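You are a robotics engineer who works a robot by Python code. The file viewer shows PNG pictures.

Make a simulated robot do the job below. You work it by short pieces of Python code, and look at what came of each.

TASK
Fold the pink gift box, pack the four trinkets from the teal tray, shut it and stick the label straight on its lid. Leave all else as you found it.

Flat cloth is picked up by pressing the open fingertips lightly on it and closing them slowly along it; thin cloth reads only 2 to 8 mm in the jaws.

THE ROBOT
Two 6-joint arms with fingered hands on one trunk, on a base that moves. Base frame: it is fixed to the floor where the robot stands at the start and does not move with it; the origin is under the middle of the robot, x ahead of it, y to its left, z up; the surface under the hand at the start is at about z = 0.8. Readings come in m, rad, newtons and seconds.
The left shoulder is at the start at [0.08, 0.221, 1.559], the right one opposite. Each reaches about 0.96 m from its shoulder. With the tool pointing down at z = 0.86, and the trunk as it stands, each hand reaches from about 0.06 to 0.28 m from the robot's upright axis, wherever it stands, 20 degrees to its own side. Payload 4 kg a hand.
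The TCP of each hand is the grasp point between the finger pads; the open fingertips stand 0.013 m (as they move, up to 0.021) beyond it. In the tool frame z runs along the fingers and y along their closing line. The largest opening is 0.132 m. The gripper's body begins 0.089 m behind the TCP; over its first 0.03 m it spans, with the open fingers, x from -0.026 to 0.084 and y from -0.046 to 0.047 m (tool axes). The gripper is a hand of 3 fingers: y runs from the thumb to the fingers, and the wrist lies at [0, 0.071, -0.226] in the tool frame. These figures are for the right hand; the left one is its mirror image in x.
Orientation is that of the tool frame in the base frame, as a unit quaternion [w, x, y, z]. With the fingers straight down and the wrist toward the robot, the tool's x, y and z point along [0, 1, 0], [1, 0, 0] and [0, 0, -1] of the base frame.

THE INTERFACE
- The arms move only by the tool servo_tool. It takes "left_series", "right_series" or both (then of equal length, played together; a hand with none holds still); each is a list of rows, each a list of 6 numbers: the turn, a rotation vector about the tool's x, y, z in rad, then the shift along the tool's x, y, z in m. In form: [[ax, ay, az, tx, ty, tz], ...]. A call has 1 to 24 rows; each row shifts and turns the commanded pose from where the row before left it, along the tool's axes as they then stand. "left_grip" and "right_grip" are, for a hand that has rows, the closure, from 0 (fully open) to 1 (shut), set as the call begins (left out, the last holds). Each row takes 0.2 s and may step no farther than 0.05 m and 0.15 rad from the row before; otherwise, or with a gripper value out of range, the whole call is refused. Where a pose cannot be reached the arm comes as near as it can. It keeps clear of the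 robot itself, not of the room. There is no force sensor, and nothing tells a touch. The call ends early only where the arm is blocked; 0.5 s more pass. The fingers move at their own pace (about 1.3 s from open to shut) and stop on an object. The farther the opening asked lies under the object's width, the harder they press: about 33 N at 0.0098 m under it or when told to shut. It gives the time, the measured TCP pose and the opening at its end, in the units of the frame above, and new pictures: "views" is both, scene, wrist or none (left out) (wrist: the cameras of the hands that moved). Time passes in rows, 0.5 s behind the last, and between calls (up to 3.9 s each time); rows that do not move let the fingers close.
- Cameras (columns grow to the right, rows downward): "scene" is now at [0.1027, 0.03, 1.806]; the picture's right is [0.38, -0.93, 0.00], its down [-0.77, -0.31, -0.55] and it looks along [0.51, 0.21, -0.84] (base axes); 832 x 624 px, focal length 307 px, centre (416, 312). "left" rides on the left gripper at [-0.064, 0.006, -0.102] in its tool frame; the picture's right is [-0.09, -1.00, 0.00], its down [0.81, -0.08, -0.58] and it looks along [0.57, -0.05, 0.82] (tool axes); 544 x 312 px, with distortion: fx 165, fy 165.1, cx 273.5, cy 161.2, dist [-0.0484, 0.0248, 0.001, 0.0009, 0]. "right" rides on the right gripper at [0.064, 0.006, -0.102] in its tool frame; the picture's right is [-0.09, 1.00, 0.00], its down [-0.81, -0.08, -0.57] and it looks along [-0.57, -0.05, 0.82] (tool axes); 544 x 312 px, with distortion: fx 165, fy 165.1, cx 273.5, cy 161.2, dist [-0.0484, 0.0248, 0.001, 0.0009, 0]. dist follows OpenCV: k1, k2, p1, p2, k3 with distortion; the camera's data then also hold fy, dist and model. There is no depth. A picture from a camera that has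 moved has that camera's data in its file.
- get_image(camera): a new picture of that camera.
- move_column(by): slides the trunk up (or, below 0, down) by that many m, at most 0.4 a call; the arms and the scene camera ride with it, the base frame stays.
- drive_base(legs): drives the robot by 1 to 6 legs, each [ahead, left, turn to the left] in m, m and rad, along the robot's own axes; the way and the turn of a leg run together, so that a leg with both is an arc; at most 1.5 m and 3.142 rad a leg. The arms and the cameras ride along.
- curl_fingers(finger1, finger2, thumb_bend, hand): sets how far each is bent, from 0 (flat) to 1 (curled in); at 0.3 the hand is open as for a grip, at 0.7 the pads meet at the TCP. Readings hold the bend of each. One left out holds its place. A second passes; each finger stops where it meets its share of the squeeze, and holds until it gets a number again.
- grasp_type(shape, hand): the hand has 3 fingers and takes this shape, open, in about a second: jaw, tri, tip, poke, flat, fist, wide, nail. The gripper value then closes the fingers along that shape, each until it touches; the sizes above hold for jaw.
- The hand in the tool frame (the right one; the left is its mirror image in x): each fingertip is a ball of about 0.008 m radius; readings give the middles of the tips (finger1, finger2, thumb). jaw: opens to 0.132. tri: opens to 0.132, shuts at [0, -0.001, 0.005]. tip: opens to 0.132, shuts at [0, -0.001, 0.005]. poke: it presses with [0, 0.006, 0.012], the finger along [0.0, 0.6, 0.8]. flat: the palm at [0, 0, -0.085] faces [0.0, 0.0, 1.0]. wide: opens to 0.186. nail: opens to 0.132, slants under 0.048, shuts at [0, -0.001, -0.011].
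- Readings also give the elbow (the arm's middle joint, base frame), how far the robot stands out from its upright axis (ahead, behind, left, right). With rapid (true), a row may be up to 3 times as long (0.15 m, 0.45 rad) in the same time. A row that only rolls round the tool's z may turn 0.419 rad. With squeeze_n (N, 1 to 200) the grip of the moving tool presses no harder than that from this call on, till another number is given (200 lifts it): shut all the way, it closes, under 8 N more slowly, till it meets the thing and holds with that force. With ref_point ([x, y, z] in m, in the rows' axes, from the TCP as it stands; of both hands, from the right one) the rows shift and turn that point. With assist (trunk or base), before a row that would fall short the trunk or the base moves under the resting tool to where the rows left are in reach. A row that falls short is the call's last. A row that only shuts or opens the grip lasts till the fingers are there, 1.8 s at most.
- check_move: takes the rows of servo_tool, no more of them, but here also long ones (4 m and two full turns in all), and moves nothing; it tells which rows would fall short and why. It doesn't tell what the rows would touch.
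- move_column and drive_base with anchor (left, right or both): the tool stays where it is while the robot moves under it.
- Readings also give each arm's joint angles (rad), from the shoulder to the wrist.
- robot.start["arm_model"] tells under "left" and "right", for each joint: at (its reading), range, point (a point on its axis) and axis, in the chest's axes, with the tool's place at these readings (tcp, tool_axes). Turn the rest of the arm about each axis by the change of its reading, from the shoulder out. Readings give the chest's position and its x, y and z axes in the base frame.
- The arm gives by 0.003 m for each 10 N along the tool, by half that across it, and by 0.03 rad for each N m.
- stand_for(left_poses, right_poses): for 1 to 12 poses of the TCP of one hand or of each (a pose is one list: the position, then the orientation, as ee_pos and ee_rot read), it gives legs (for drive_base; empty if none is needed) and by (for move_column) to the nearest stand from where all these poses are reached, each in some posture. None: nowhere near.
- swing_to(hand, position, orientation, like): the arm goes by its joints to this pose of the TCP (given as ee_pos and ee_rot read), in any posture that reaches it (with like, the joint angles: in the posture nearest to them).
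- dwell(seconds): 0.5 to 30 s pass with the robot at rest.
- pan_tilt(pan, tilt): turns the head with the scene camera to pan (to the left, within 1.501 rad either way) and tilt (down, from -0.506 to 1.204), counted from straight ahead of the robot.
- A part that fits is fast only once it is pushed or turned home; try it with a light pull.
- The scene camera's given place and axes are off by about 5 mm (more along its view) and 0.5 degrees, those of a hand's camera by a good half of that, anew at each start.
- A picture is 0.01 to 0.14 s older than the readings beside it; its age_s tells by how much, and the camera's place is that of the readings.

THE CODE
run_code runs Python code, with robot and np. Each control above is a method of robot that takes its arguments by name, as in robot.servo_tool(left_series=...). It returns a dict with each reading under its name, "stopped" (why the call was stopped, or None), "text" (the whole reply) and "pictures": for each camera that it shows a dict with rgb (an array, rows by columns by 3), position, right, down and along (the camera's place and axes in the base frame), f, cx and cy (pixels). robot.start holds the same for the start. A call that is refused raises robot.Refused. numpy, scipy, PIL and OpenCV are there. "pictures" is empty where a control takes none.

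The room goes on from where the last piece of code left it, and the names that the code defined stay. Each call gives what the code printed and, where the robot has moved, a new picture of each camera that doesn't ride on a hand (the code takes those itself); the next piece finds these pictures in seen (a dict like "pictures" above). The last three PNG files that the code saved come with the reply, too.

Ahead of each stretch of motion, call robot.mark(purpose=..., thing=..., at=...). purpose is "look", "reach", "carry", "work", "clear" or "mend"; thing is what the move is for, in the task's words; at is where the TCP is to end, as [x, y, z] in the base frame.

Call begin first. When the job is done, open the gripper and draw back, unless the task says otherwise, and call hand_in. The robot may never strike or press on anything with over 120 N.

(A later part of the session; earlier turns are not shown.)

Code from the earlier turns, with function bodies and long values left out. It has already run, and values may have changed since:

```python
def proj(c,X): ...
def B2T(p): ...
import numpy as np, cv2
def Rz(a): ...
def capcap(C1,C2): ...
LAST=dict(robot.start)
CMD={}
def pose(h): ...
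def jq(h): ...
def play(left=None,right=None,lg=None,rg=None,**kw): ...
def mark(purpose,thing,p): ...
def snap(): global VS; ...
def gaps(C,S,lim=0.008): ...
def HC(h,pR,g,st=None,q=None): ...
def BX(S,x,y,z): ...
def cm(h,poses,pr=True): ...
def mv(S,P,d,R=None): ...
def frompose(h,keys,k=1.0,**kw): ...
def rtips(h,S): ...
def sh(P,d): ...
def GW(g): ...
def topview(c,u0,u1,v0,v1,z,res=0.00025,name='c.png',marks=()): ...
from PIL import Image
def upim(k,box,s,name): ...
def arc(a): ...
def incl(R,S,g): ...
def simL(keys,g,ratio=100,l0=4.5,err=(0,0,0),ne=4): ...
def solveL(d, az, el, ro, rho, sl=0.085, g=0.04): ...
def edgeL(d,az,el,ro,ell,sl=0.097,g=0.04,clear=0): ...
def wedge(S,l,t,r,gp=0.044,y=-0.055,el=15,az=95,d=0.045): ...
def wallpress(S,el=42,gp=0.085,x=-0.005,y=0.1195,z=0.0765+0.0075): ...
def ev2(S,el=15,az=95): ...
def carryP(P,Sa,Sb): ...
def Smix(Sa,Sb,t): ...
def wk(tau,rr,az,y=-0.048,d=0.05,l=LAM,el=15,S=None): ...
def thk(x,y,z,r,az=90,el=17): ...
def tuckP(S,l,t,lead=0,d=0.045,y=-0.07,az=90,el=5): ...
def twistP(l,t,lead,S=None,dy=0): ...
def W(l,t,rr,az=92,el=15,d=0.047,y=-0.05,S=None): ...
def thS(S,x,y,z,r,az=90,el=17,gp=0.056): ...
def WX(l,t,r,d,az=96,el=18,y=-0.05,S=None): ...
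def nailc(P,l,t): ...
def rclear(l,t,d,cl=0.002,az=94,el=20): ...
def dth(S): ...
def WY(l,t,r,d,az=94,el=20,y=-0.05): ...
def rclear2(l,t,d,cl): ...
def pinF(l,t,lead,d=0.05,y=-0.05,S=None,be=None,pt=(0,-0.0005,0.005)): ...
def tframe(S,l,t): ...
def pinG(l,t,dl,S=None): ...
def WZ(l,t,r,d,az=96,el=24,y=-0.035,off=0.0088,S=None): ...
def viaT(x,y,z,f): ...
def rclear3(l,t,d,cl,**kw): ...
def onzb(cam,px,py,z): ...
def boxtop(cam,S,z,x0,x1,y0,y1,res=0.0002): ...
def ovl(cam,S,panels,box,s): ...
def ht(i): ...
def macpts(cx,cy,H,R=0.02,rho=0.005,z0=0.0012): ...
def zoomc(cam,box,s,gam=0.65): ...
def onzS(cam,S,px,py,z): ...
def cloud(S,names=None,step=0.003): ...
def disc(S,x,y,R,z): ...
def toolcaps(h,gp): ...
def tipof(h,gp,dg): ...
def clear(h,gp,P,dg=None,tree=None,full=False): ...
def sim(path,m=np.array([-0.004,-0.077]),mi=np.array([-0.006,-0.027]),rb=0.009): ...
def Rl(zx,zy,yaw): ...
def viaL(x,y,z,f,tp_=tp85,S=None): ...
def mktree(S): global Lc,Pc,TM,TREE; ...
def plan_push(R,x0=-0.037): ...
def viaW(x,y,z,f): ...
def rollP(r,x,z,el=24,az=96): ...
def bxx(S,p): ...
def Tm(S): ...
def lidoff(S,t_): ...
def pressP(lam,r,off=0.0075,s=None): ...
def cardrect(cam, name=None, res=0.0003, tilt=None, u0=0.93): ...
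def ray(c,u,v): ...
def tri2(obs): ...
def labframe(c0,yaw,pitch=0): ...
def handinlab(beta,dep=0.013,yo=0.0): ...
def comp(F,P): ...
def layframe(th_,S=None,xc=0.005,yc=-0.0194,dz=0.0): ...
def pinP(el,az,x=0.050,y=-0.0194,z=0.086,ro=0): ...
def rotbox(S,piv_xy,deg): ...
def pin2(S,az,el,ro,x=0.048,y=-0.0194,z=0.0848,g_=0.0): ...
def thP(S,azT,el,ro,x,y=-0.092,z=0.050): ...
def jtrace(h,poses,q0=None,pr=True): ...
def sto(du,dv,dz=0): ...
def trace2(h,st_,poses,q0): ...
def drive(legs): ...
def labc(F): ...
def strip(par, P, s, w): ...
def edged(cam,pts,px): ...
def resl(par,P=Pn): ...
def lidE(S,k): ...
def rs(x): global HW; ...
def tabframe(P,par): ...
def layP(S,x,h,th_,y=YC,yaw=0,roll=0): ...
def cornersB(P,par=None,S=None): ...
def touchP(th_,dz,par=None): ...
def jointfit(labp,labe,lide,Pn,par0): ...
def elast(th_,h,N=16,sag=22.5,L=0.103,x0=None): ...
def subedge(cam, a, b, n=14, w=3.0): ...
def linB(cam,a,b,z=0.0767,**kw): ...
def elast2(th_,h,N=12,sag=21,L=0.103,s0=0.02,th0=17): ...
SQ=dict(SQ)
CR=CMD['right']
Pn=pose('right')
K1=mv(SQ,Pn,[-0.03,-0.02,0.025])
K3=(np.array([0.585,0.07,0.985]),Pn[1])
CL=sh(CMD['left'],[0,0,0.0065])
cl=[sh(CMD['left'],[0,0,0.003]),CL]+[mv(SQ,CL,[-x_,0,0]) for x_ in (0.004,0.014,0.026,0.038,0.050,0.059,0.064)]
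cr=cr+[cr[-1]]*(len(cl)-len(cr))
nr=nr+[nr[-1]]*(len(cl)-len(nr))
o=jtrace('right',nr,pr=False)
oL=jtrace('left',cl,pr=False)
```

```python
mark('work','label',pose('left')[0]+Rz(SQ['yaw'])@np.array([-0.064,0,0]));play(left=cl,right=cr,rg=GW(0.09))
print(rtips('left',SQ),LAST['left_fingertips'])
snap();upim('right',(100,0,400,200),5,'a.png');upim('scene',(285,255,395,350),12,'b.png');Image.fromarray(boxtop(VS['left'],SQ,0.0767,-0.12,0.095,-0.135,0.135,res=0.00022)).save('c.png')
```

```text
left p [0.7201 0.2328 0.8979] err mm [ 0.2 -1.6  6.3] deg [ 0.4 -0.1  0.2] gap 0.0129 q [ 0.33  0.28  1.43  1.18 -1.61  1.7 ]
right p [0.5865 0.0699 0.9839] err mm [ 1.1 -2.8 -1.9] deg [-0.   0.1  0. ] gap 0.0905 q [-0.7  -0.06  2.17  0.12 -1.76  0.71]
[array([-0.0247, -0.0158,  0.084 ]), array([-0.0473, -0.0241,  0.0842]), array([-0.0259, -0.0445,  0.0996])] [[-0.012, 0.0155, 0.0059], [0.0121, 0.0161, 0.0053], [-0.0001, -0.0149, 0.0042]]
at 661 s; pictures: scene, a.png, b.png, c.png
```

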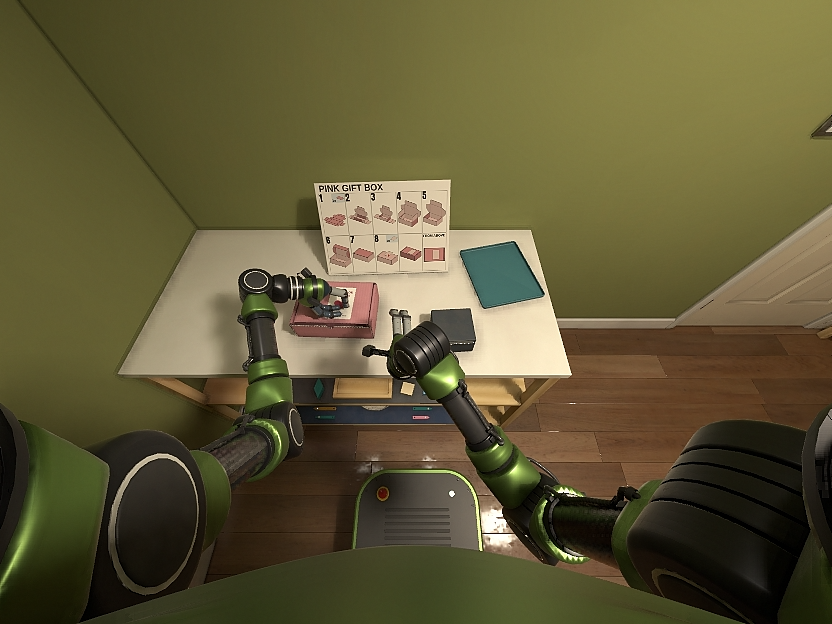

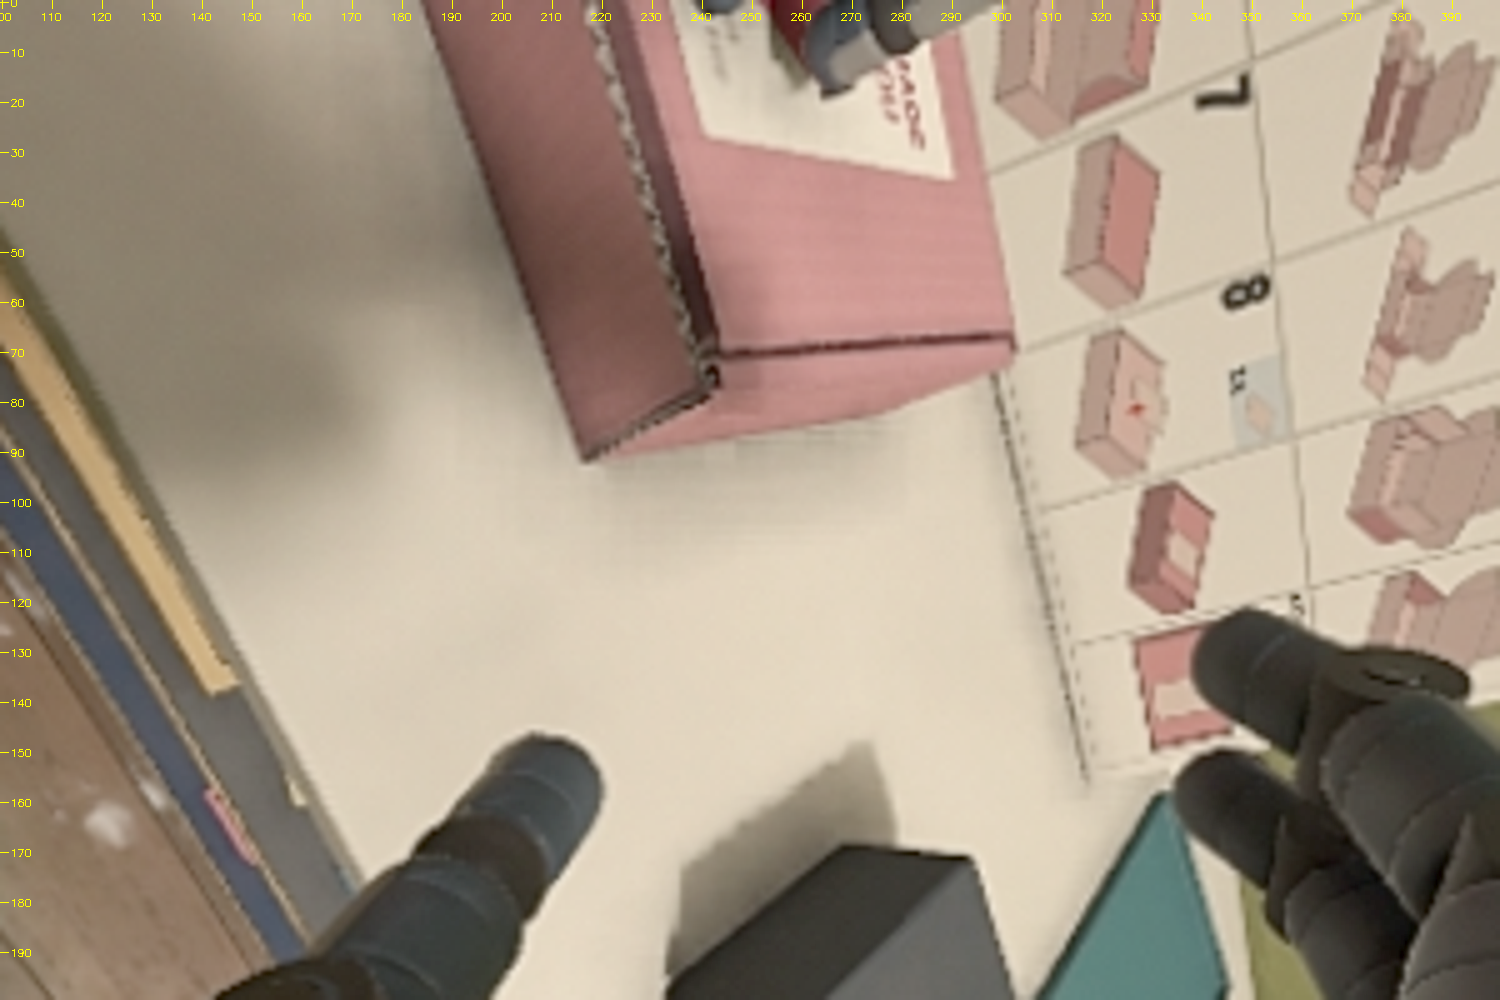

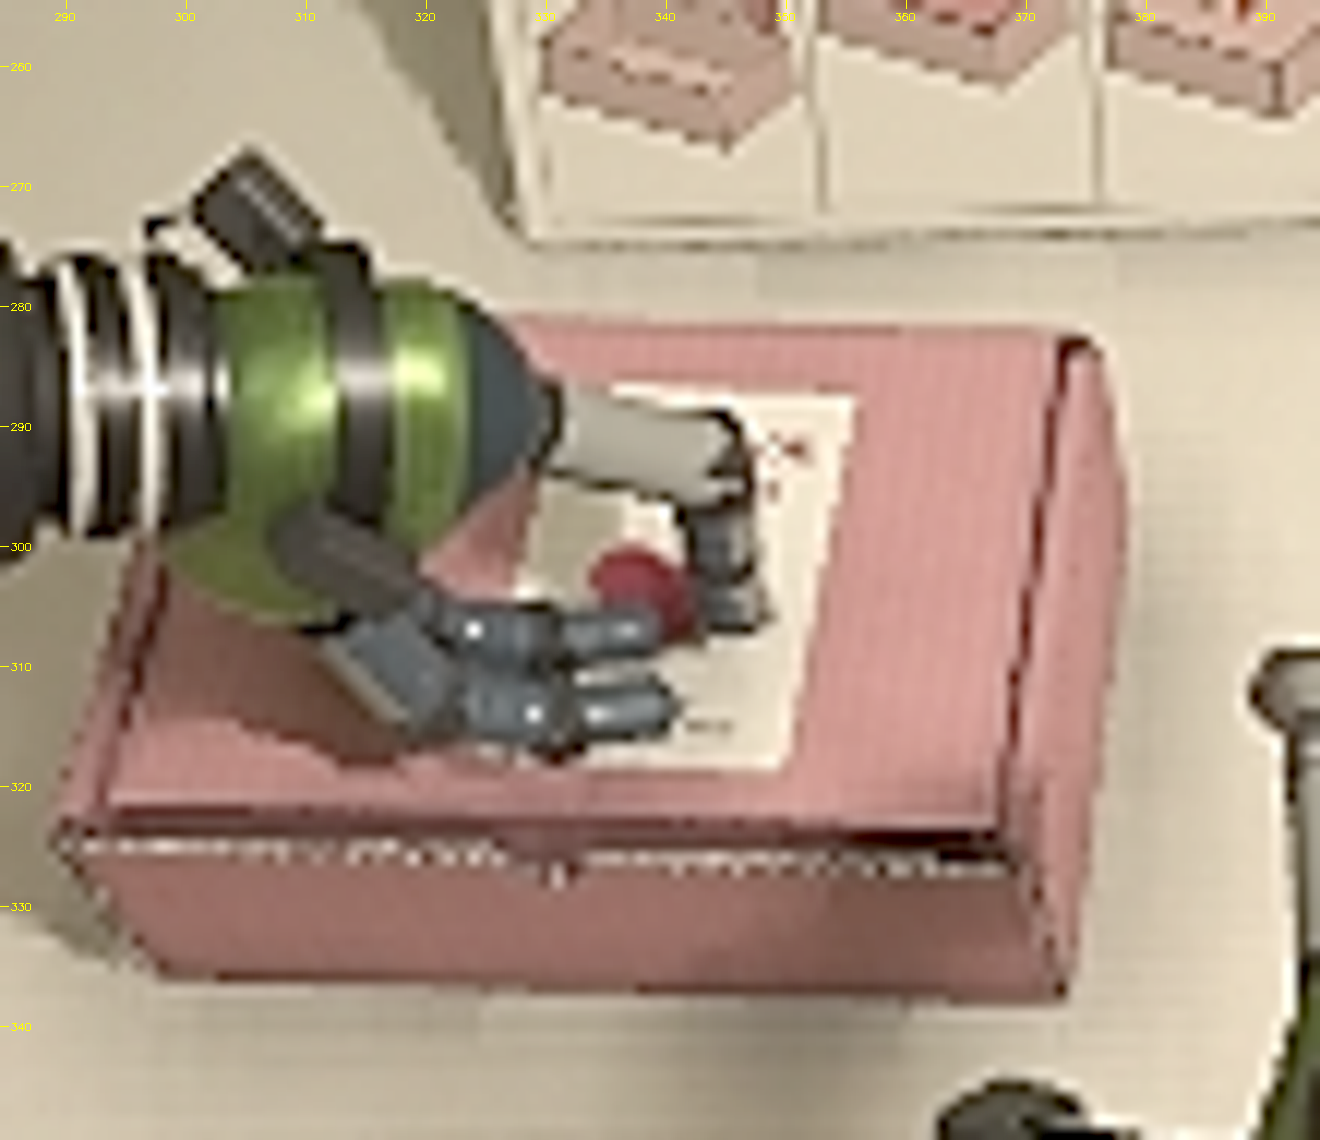

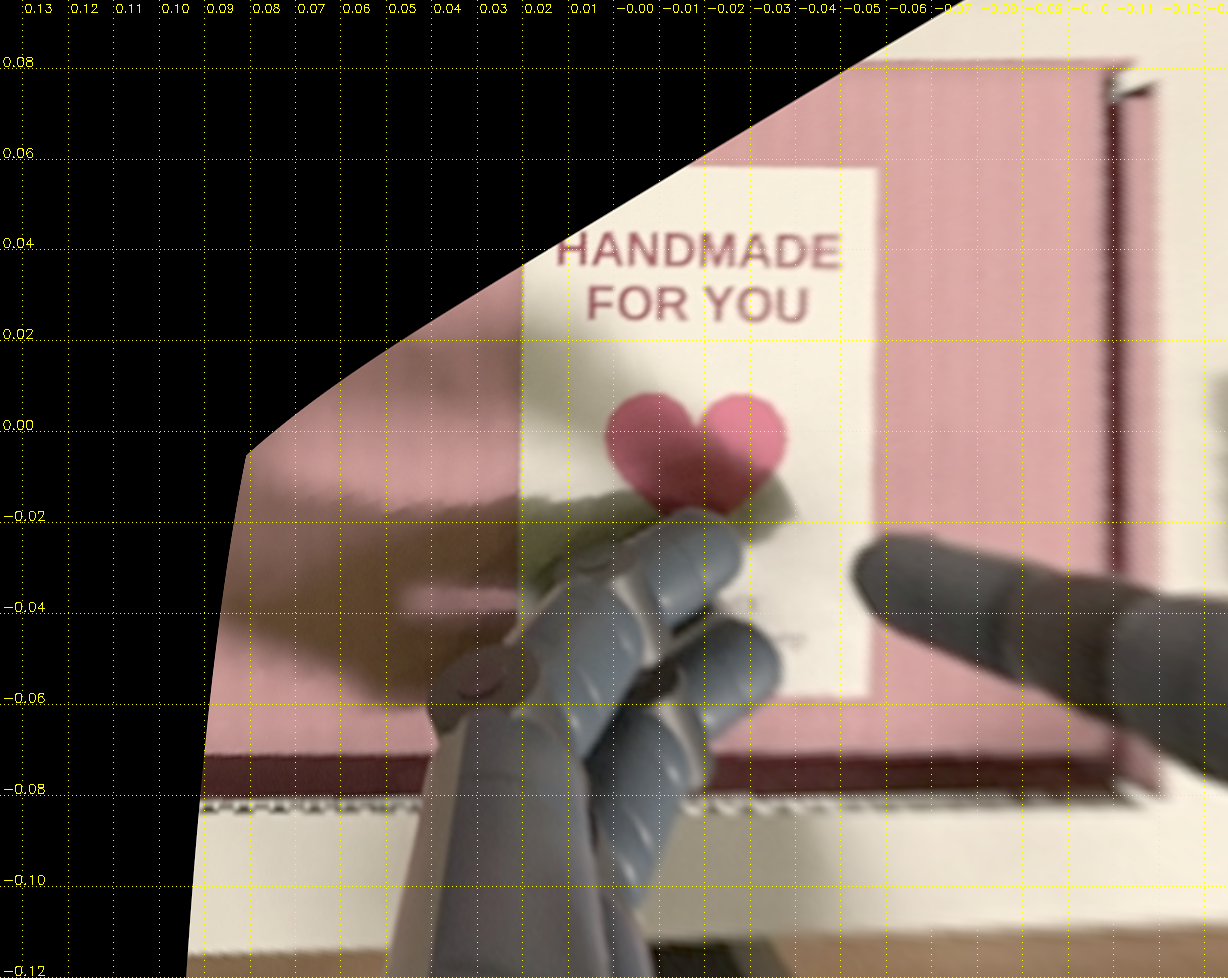

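```python
CL=CMD['left'];m0=np.mean(rtips('left',SQ)[:2],axis=0)[:2]
way=[(-0.0365,-0.008),(-0.032,0.003),(-0.014,0.005),(0.008,0.005),(0.029,0.005),(0.040,0.001),(0.0415,-0.019),(0.040,-0.039),(0.029,-0.0435),(0.008,-0.0435),(-0.014,-0.0435),(-0.031,-0.0435),(-0.037,-0.0435)]
cl=[mv(SQ,CL,[x_-m0[0],y_-m0[1],0.0004*(x_<0)-0.0002]) for x_,y_ in way]
oL=jtrace('left',cl,pr=False);print(min(x[0] for x in oL),min(float(capcap(HC('right',pose('right'),0.09,q=np.array(jq('right'))),HC('left',b,0.012,q=y[2]))[0]) for b,y in zip(cl,oL)))
if cm('left',cl):
    mark('work','label',cl[-1][0]+pose('left')[0]-CL[0]);play(left=cl)
    print(rtips('left',SQ),LAST['left_fingertips'])
    snap();upim('scene',(285,255,395,350),12,'b.png');Image.fromarray(boxtop(VS['left'],SQ,0.0767,-0.12,0.095,-0.135,0.135,res=0.00022)).save('c.png')
```

```text
0.372996496062578 0.104
   CM: every row is in reach
left p [0.7198 0.2097 0.8971] err mm [ 1.9 -1.2  5.3] deg [-0.  -0.1  0. ] gap 0.0125 q [ 0.29  0.26  1.46  1.18 -1.57  1.72]
right p [0.586  0.0704 0.9838] err mm [ 0.6 -2.3 -2. ] deg [-0.   0.1  0. ] gap 0.0905 q [-0.7  -0.06  2.17  0.12 -1.77  0.7 ]
[array([-0.0242, -0.0407,  0.0846]), array([-0.0462, -0.0474,  0.0837]), array([-0.0252, -0.0676,  0.0989])] [[-0.0111, 0.0134, 0.0053], [0.0118, 0.0157, 0.0051], [-0.0001, -0.0149, 0.0042]]
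at 665 s; pictures: scene, b.png, c.png
```

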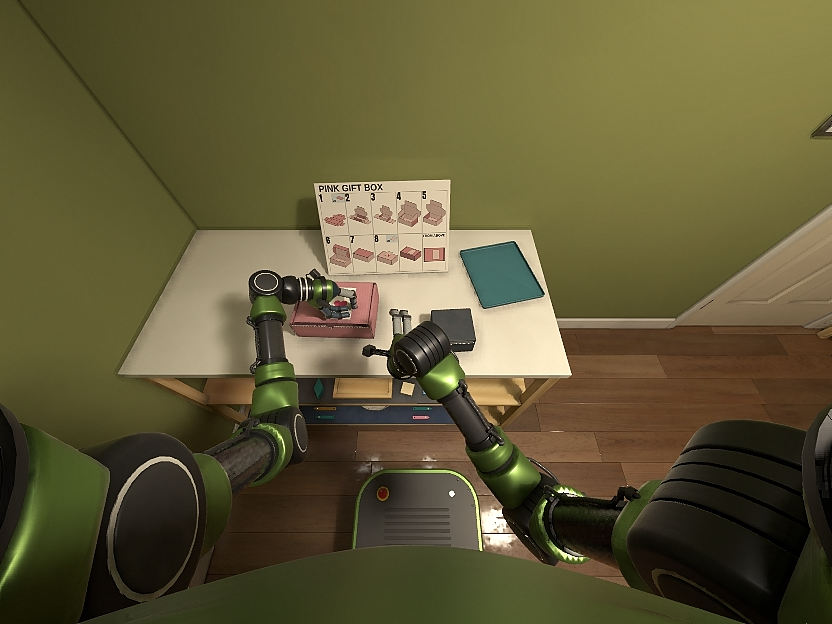

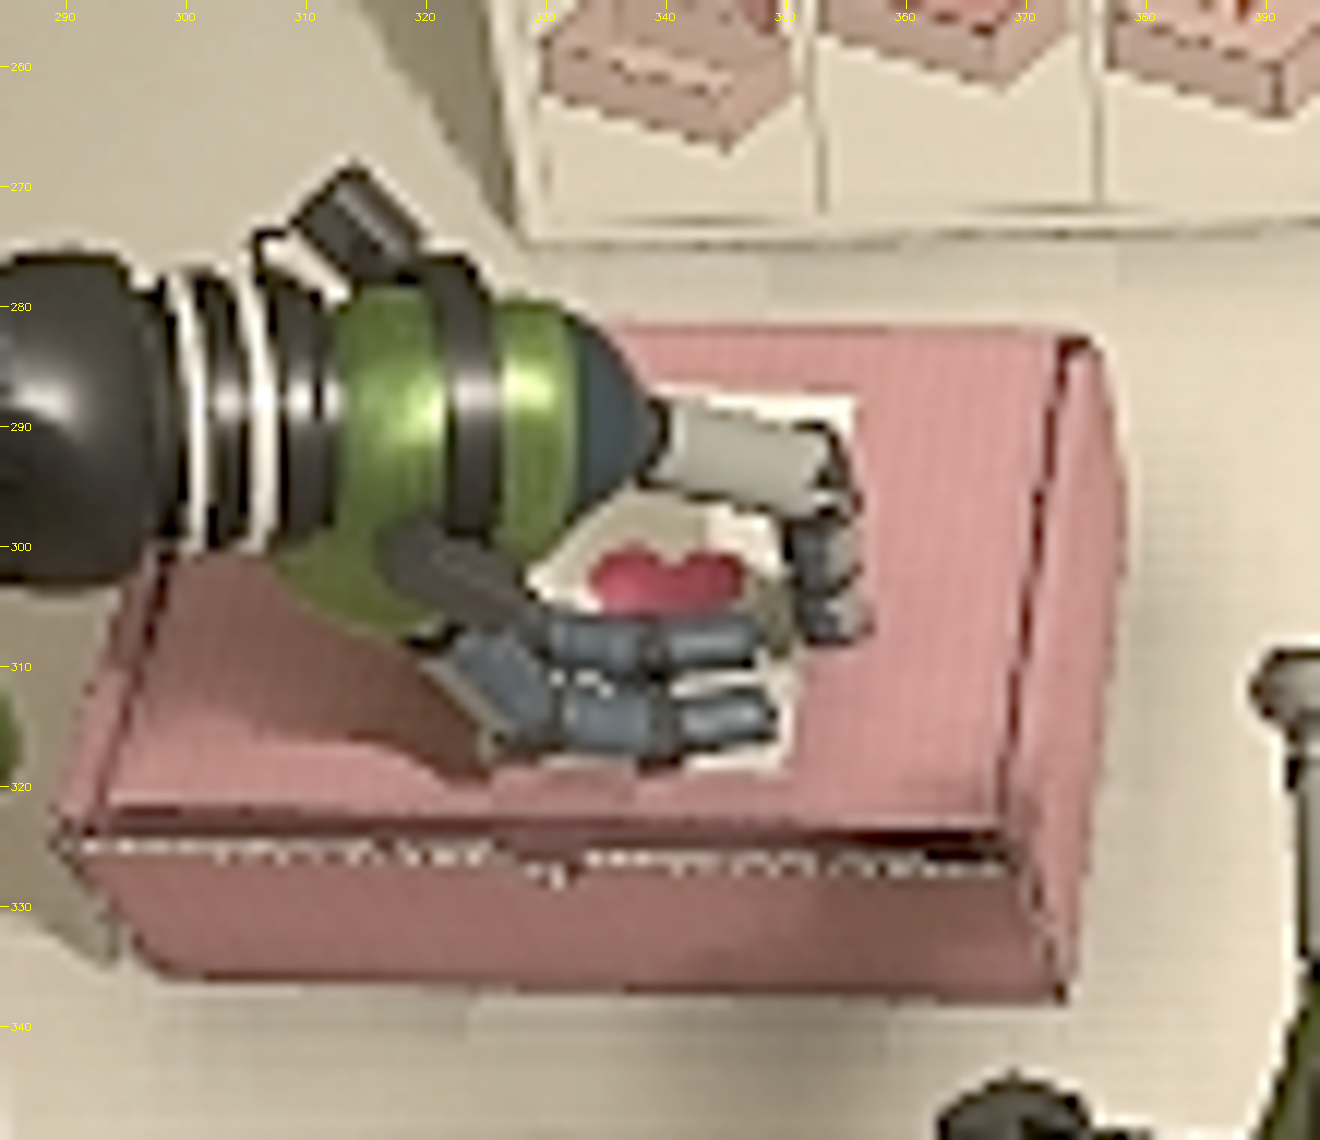

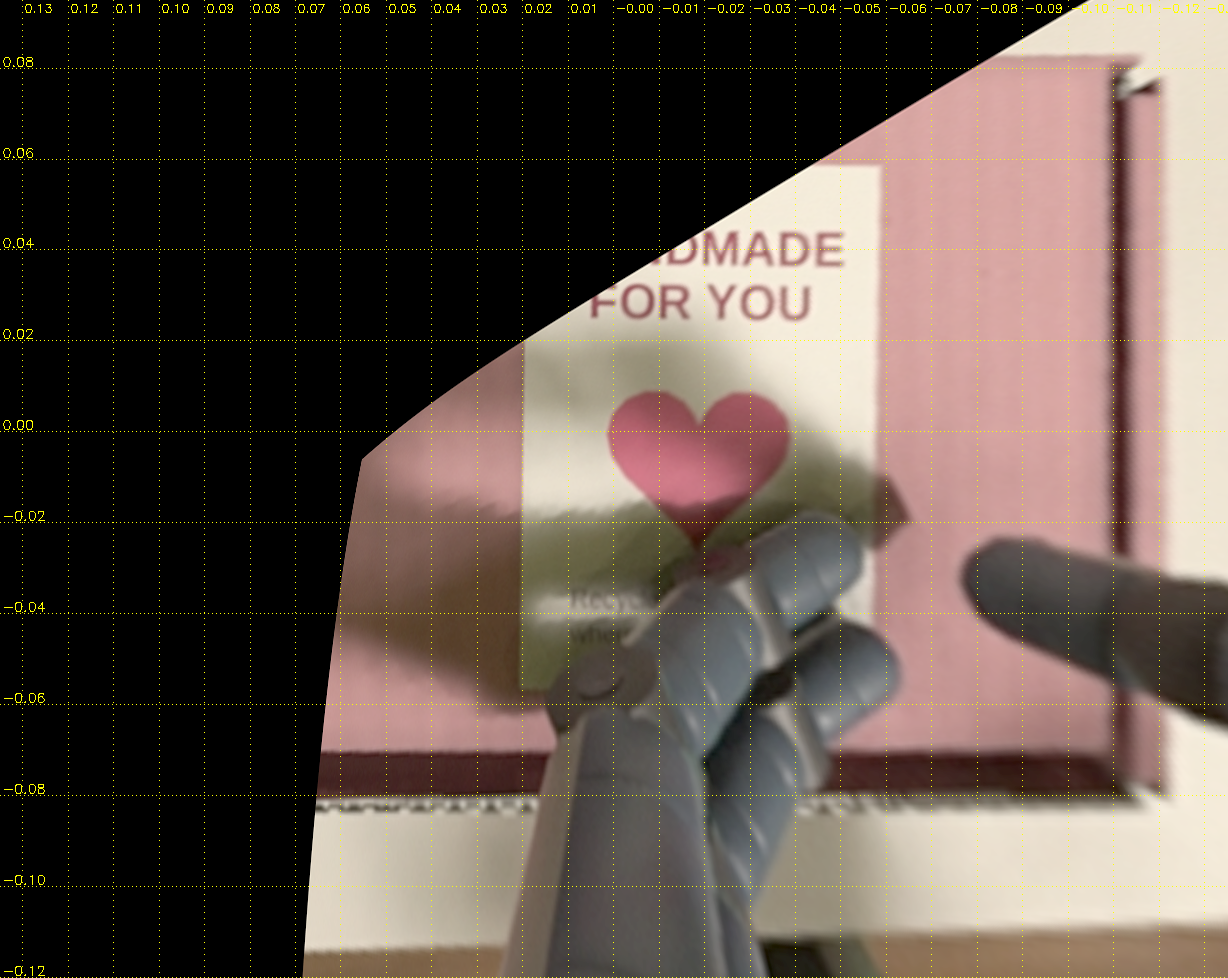

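```python
Pn=pose('left');K1=sh(Pn,[0,0.008,0.04]);K2=(np.array([0.725,0.385,1.0]),Pn[1])
cl,nl=frompose('left',[K1,K2],k=0.4,dp=0.032)
oL=jtrace('left',nl,pr=False);print(len(cl),min(x[0] for x in oL),{n:np.round(a,3).tolist() for n,a,b,r in HC('left',K2,0.09,q=oL[-1][2]) if n in('wrist','elbow','cam')})
if cm('left',cl):
    mark('clear','label',K2[0]);play(left=cl,lg=GW(0.09))
    snap();upim('scene',(270,250,400,350),11,'b.png');Image.fromarray(boxtop(VS['left'],SQ,0.0767,-0.10,0.095,-0.135,0.135,res=0.00022)).save('c.png');upim('right',(140,0,380,140),6,'a.png')
```

```text
9 0.10645365829044762 {'cam': [0.733, 0.451, 1.099], 'wrist': [0.668, 0.544, 1.166], 'elbow': [0.387, 0.357, 1.102]}
   CM: every row is in reach
left p [0.7237 0.385  0.9998] err mm [-0.5 -0.5  1.9] deg [-0.1  0.  -0.1] gap 0.0899 q [ 0.59  0.52  1.37  1.27 -1.91  1.78]
right p [0.586  0.0709 0.9837] err mm [ 0.6 -1.8 -2.1] deg [-0.1  0.1  0.2] gap 0.0905 q [-0.7  -0.06  2.17  0.12 -1.77  0.7 ]
at 667 s; pictures: scene, b.png, c.png, a.png
```

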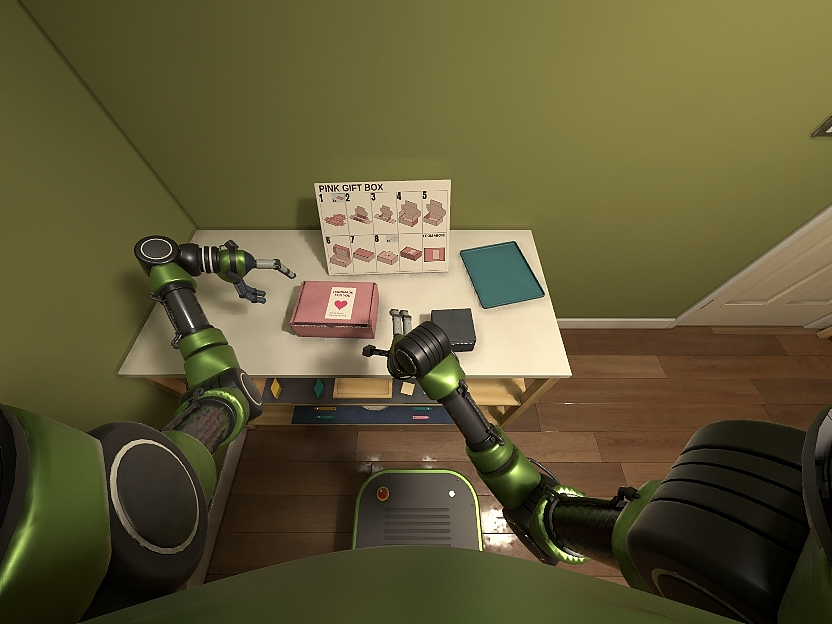

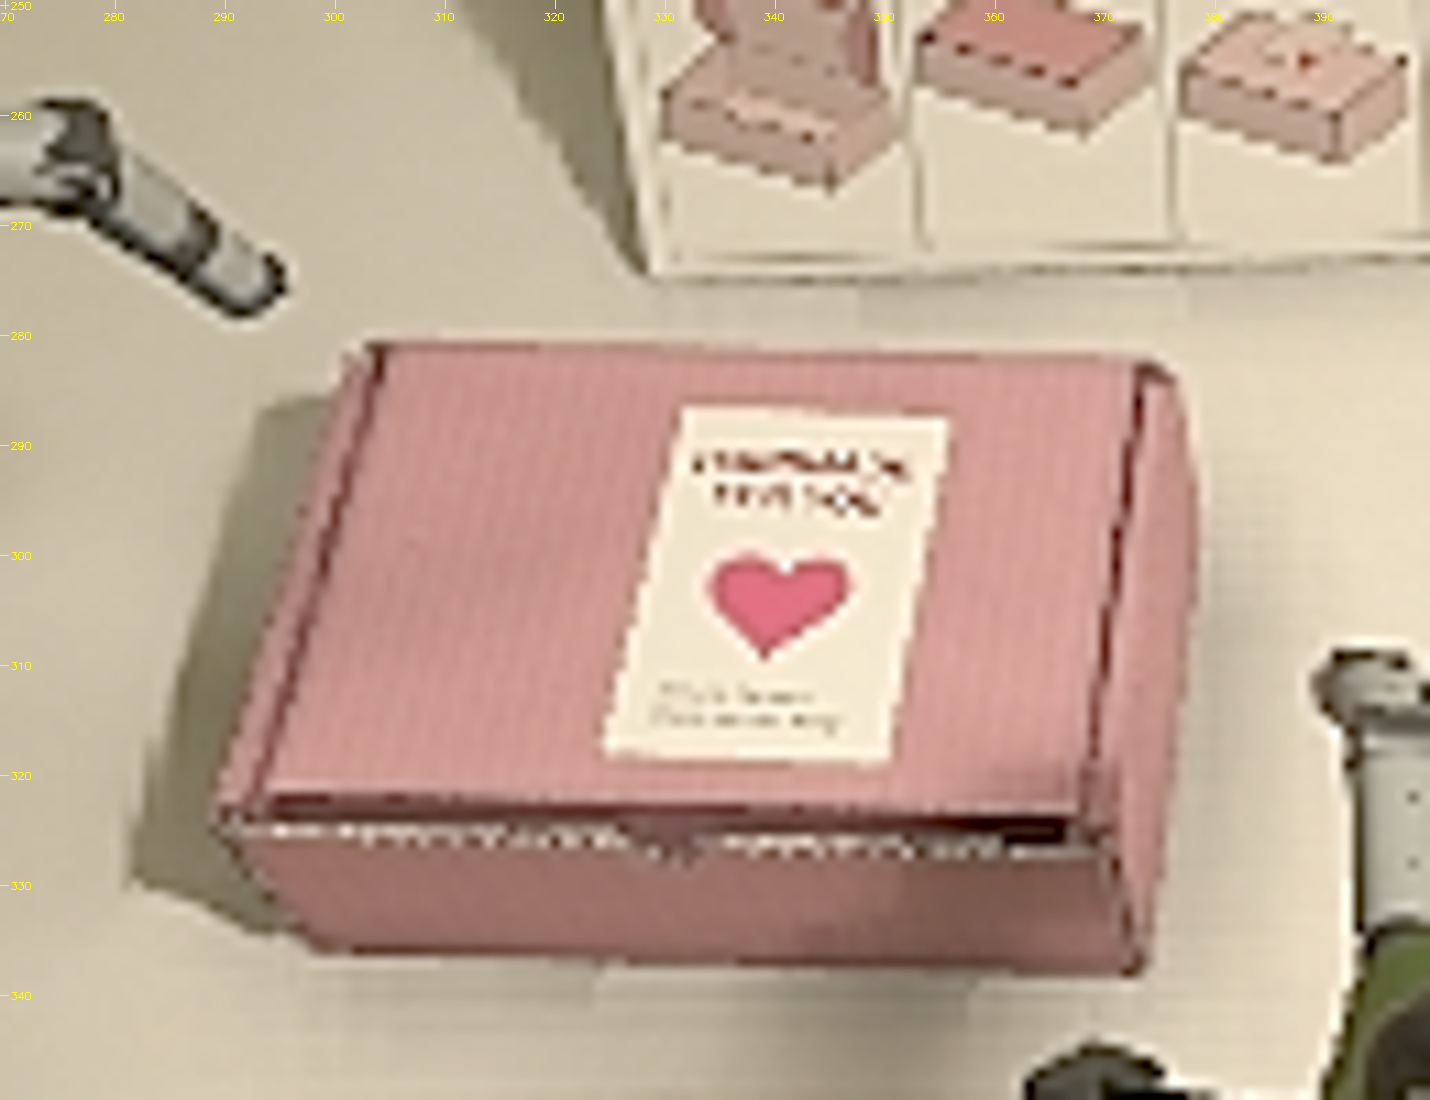

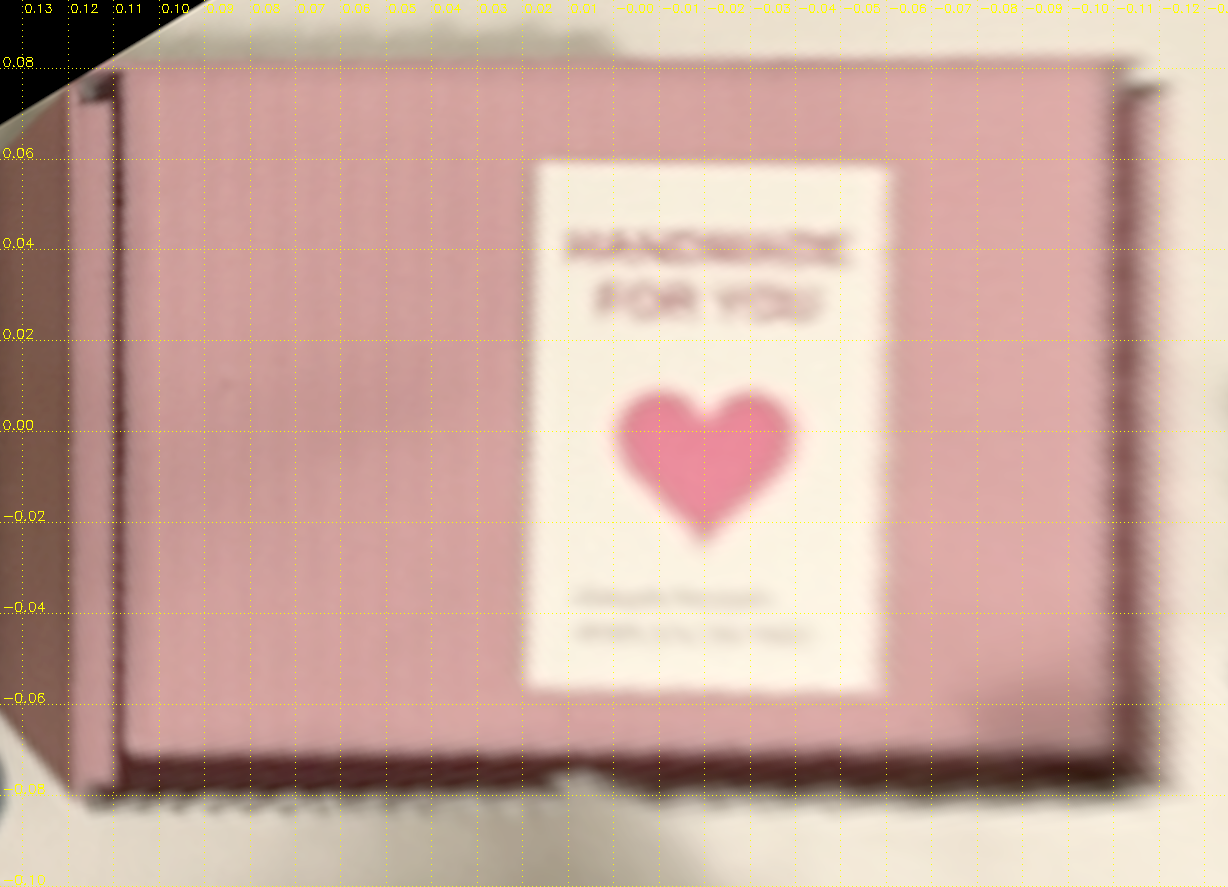

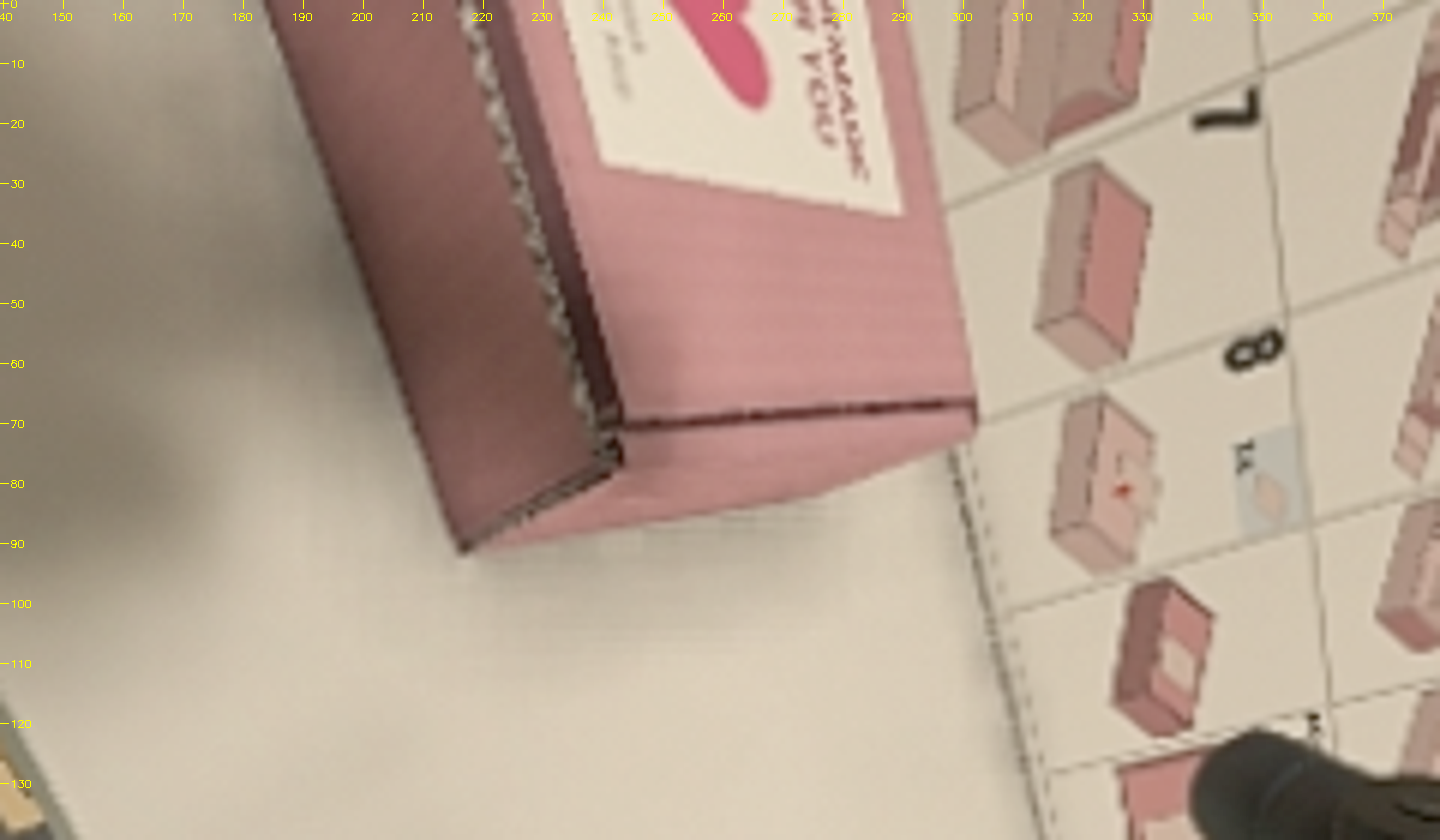

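```python
L_,S_=VS['left'],VS['scene']
def eb(a,b,cam=L_,z=0.0767):
    p=proj(cam,np.array([BX(SQ,a[0],a[1],z),BX(SQ,b[0],b[1],z)]));return linB(cam,p[0],p[1],z=z,w=1.8)
print('label L',eb((-0.05,0.0195),(0.052,0.0175)),'R',eb((-0.05,-0.059),(0.052,-0.061)),'far',eb((0.0592,0.012),(0.0585,-0.055)),'near',eb((-0.0568,0.014),(-0.0575,-0.054)))
print('lid back',eb((0.0818,0.08),(0.082,-0.10)),'front',eb((-0.071,0.10),(-0.070,-0.10)))
s0=robot.start['pictures']['scene'];cam0=dict(s0)
for k in ('right','down','along'): cam0[k]=np.array(B2T(np.array(s0[k])))-np.array(B2T(np.zeros(3)))
cam0['position']=np.array(B2T(np.array(s0['position'])))
topview(cam0,0.53,1.12,-0.47,0.45,0.803,res=0.0008,name='a.png');topview(S_,0.53,1.12,-0.47,0.45,0.803,res=0.0008,name='b.png')
```

```text
label L (array([0.003 , 0.0179]), -1.33) R (array([ 0.0028, -0.0592]), -1.25) far (array([ 0.0589, -0.0213]), -0.64) near (array([-0.0568, -0.0198]), -0.6)
lid back (array([0.0826, 0.0011]), 0.03) front (array([-0.0706,  0.0118]), 0.23)
at 667 s; pictures: a.png, b.png
```

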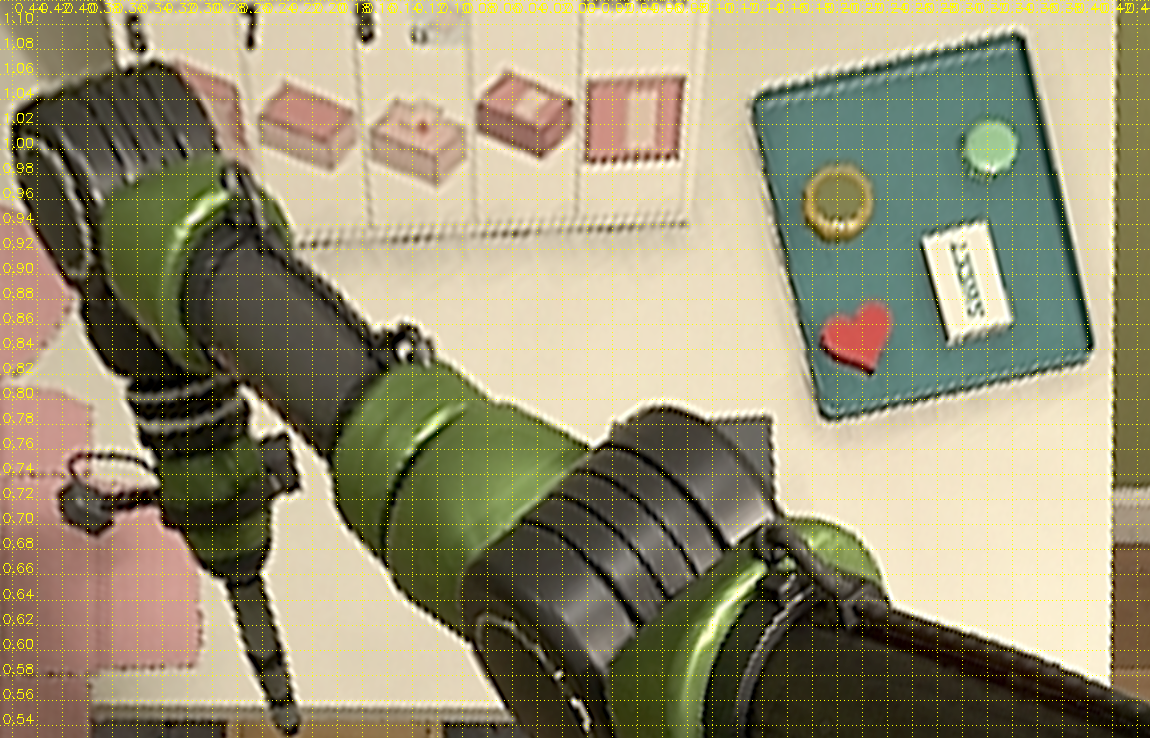

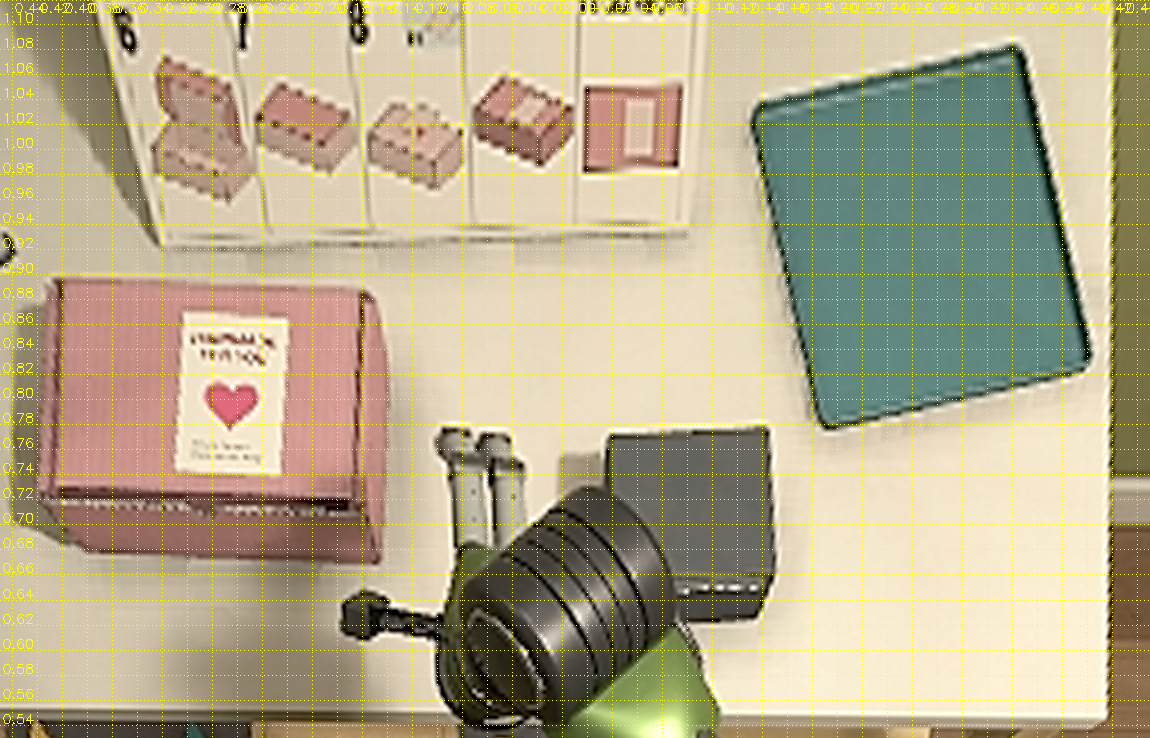

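Request:
hand_in()

```text
Handed in.
```

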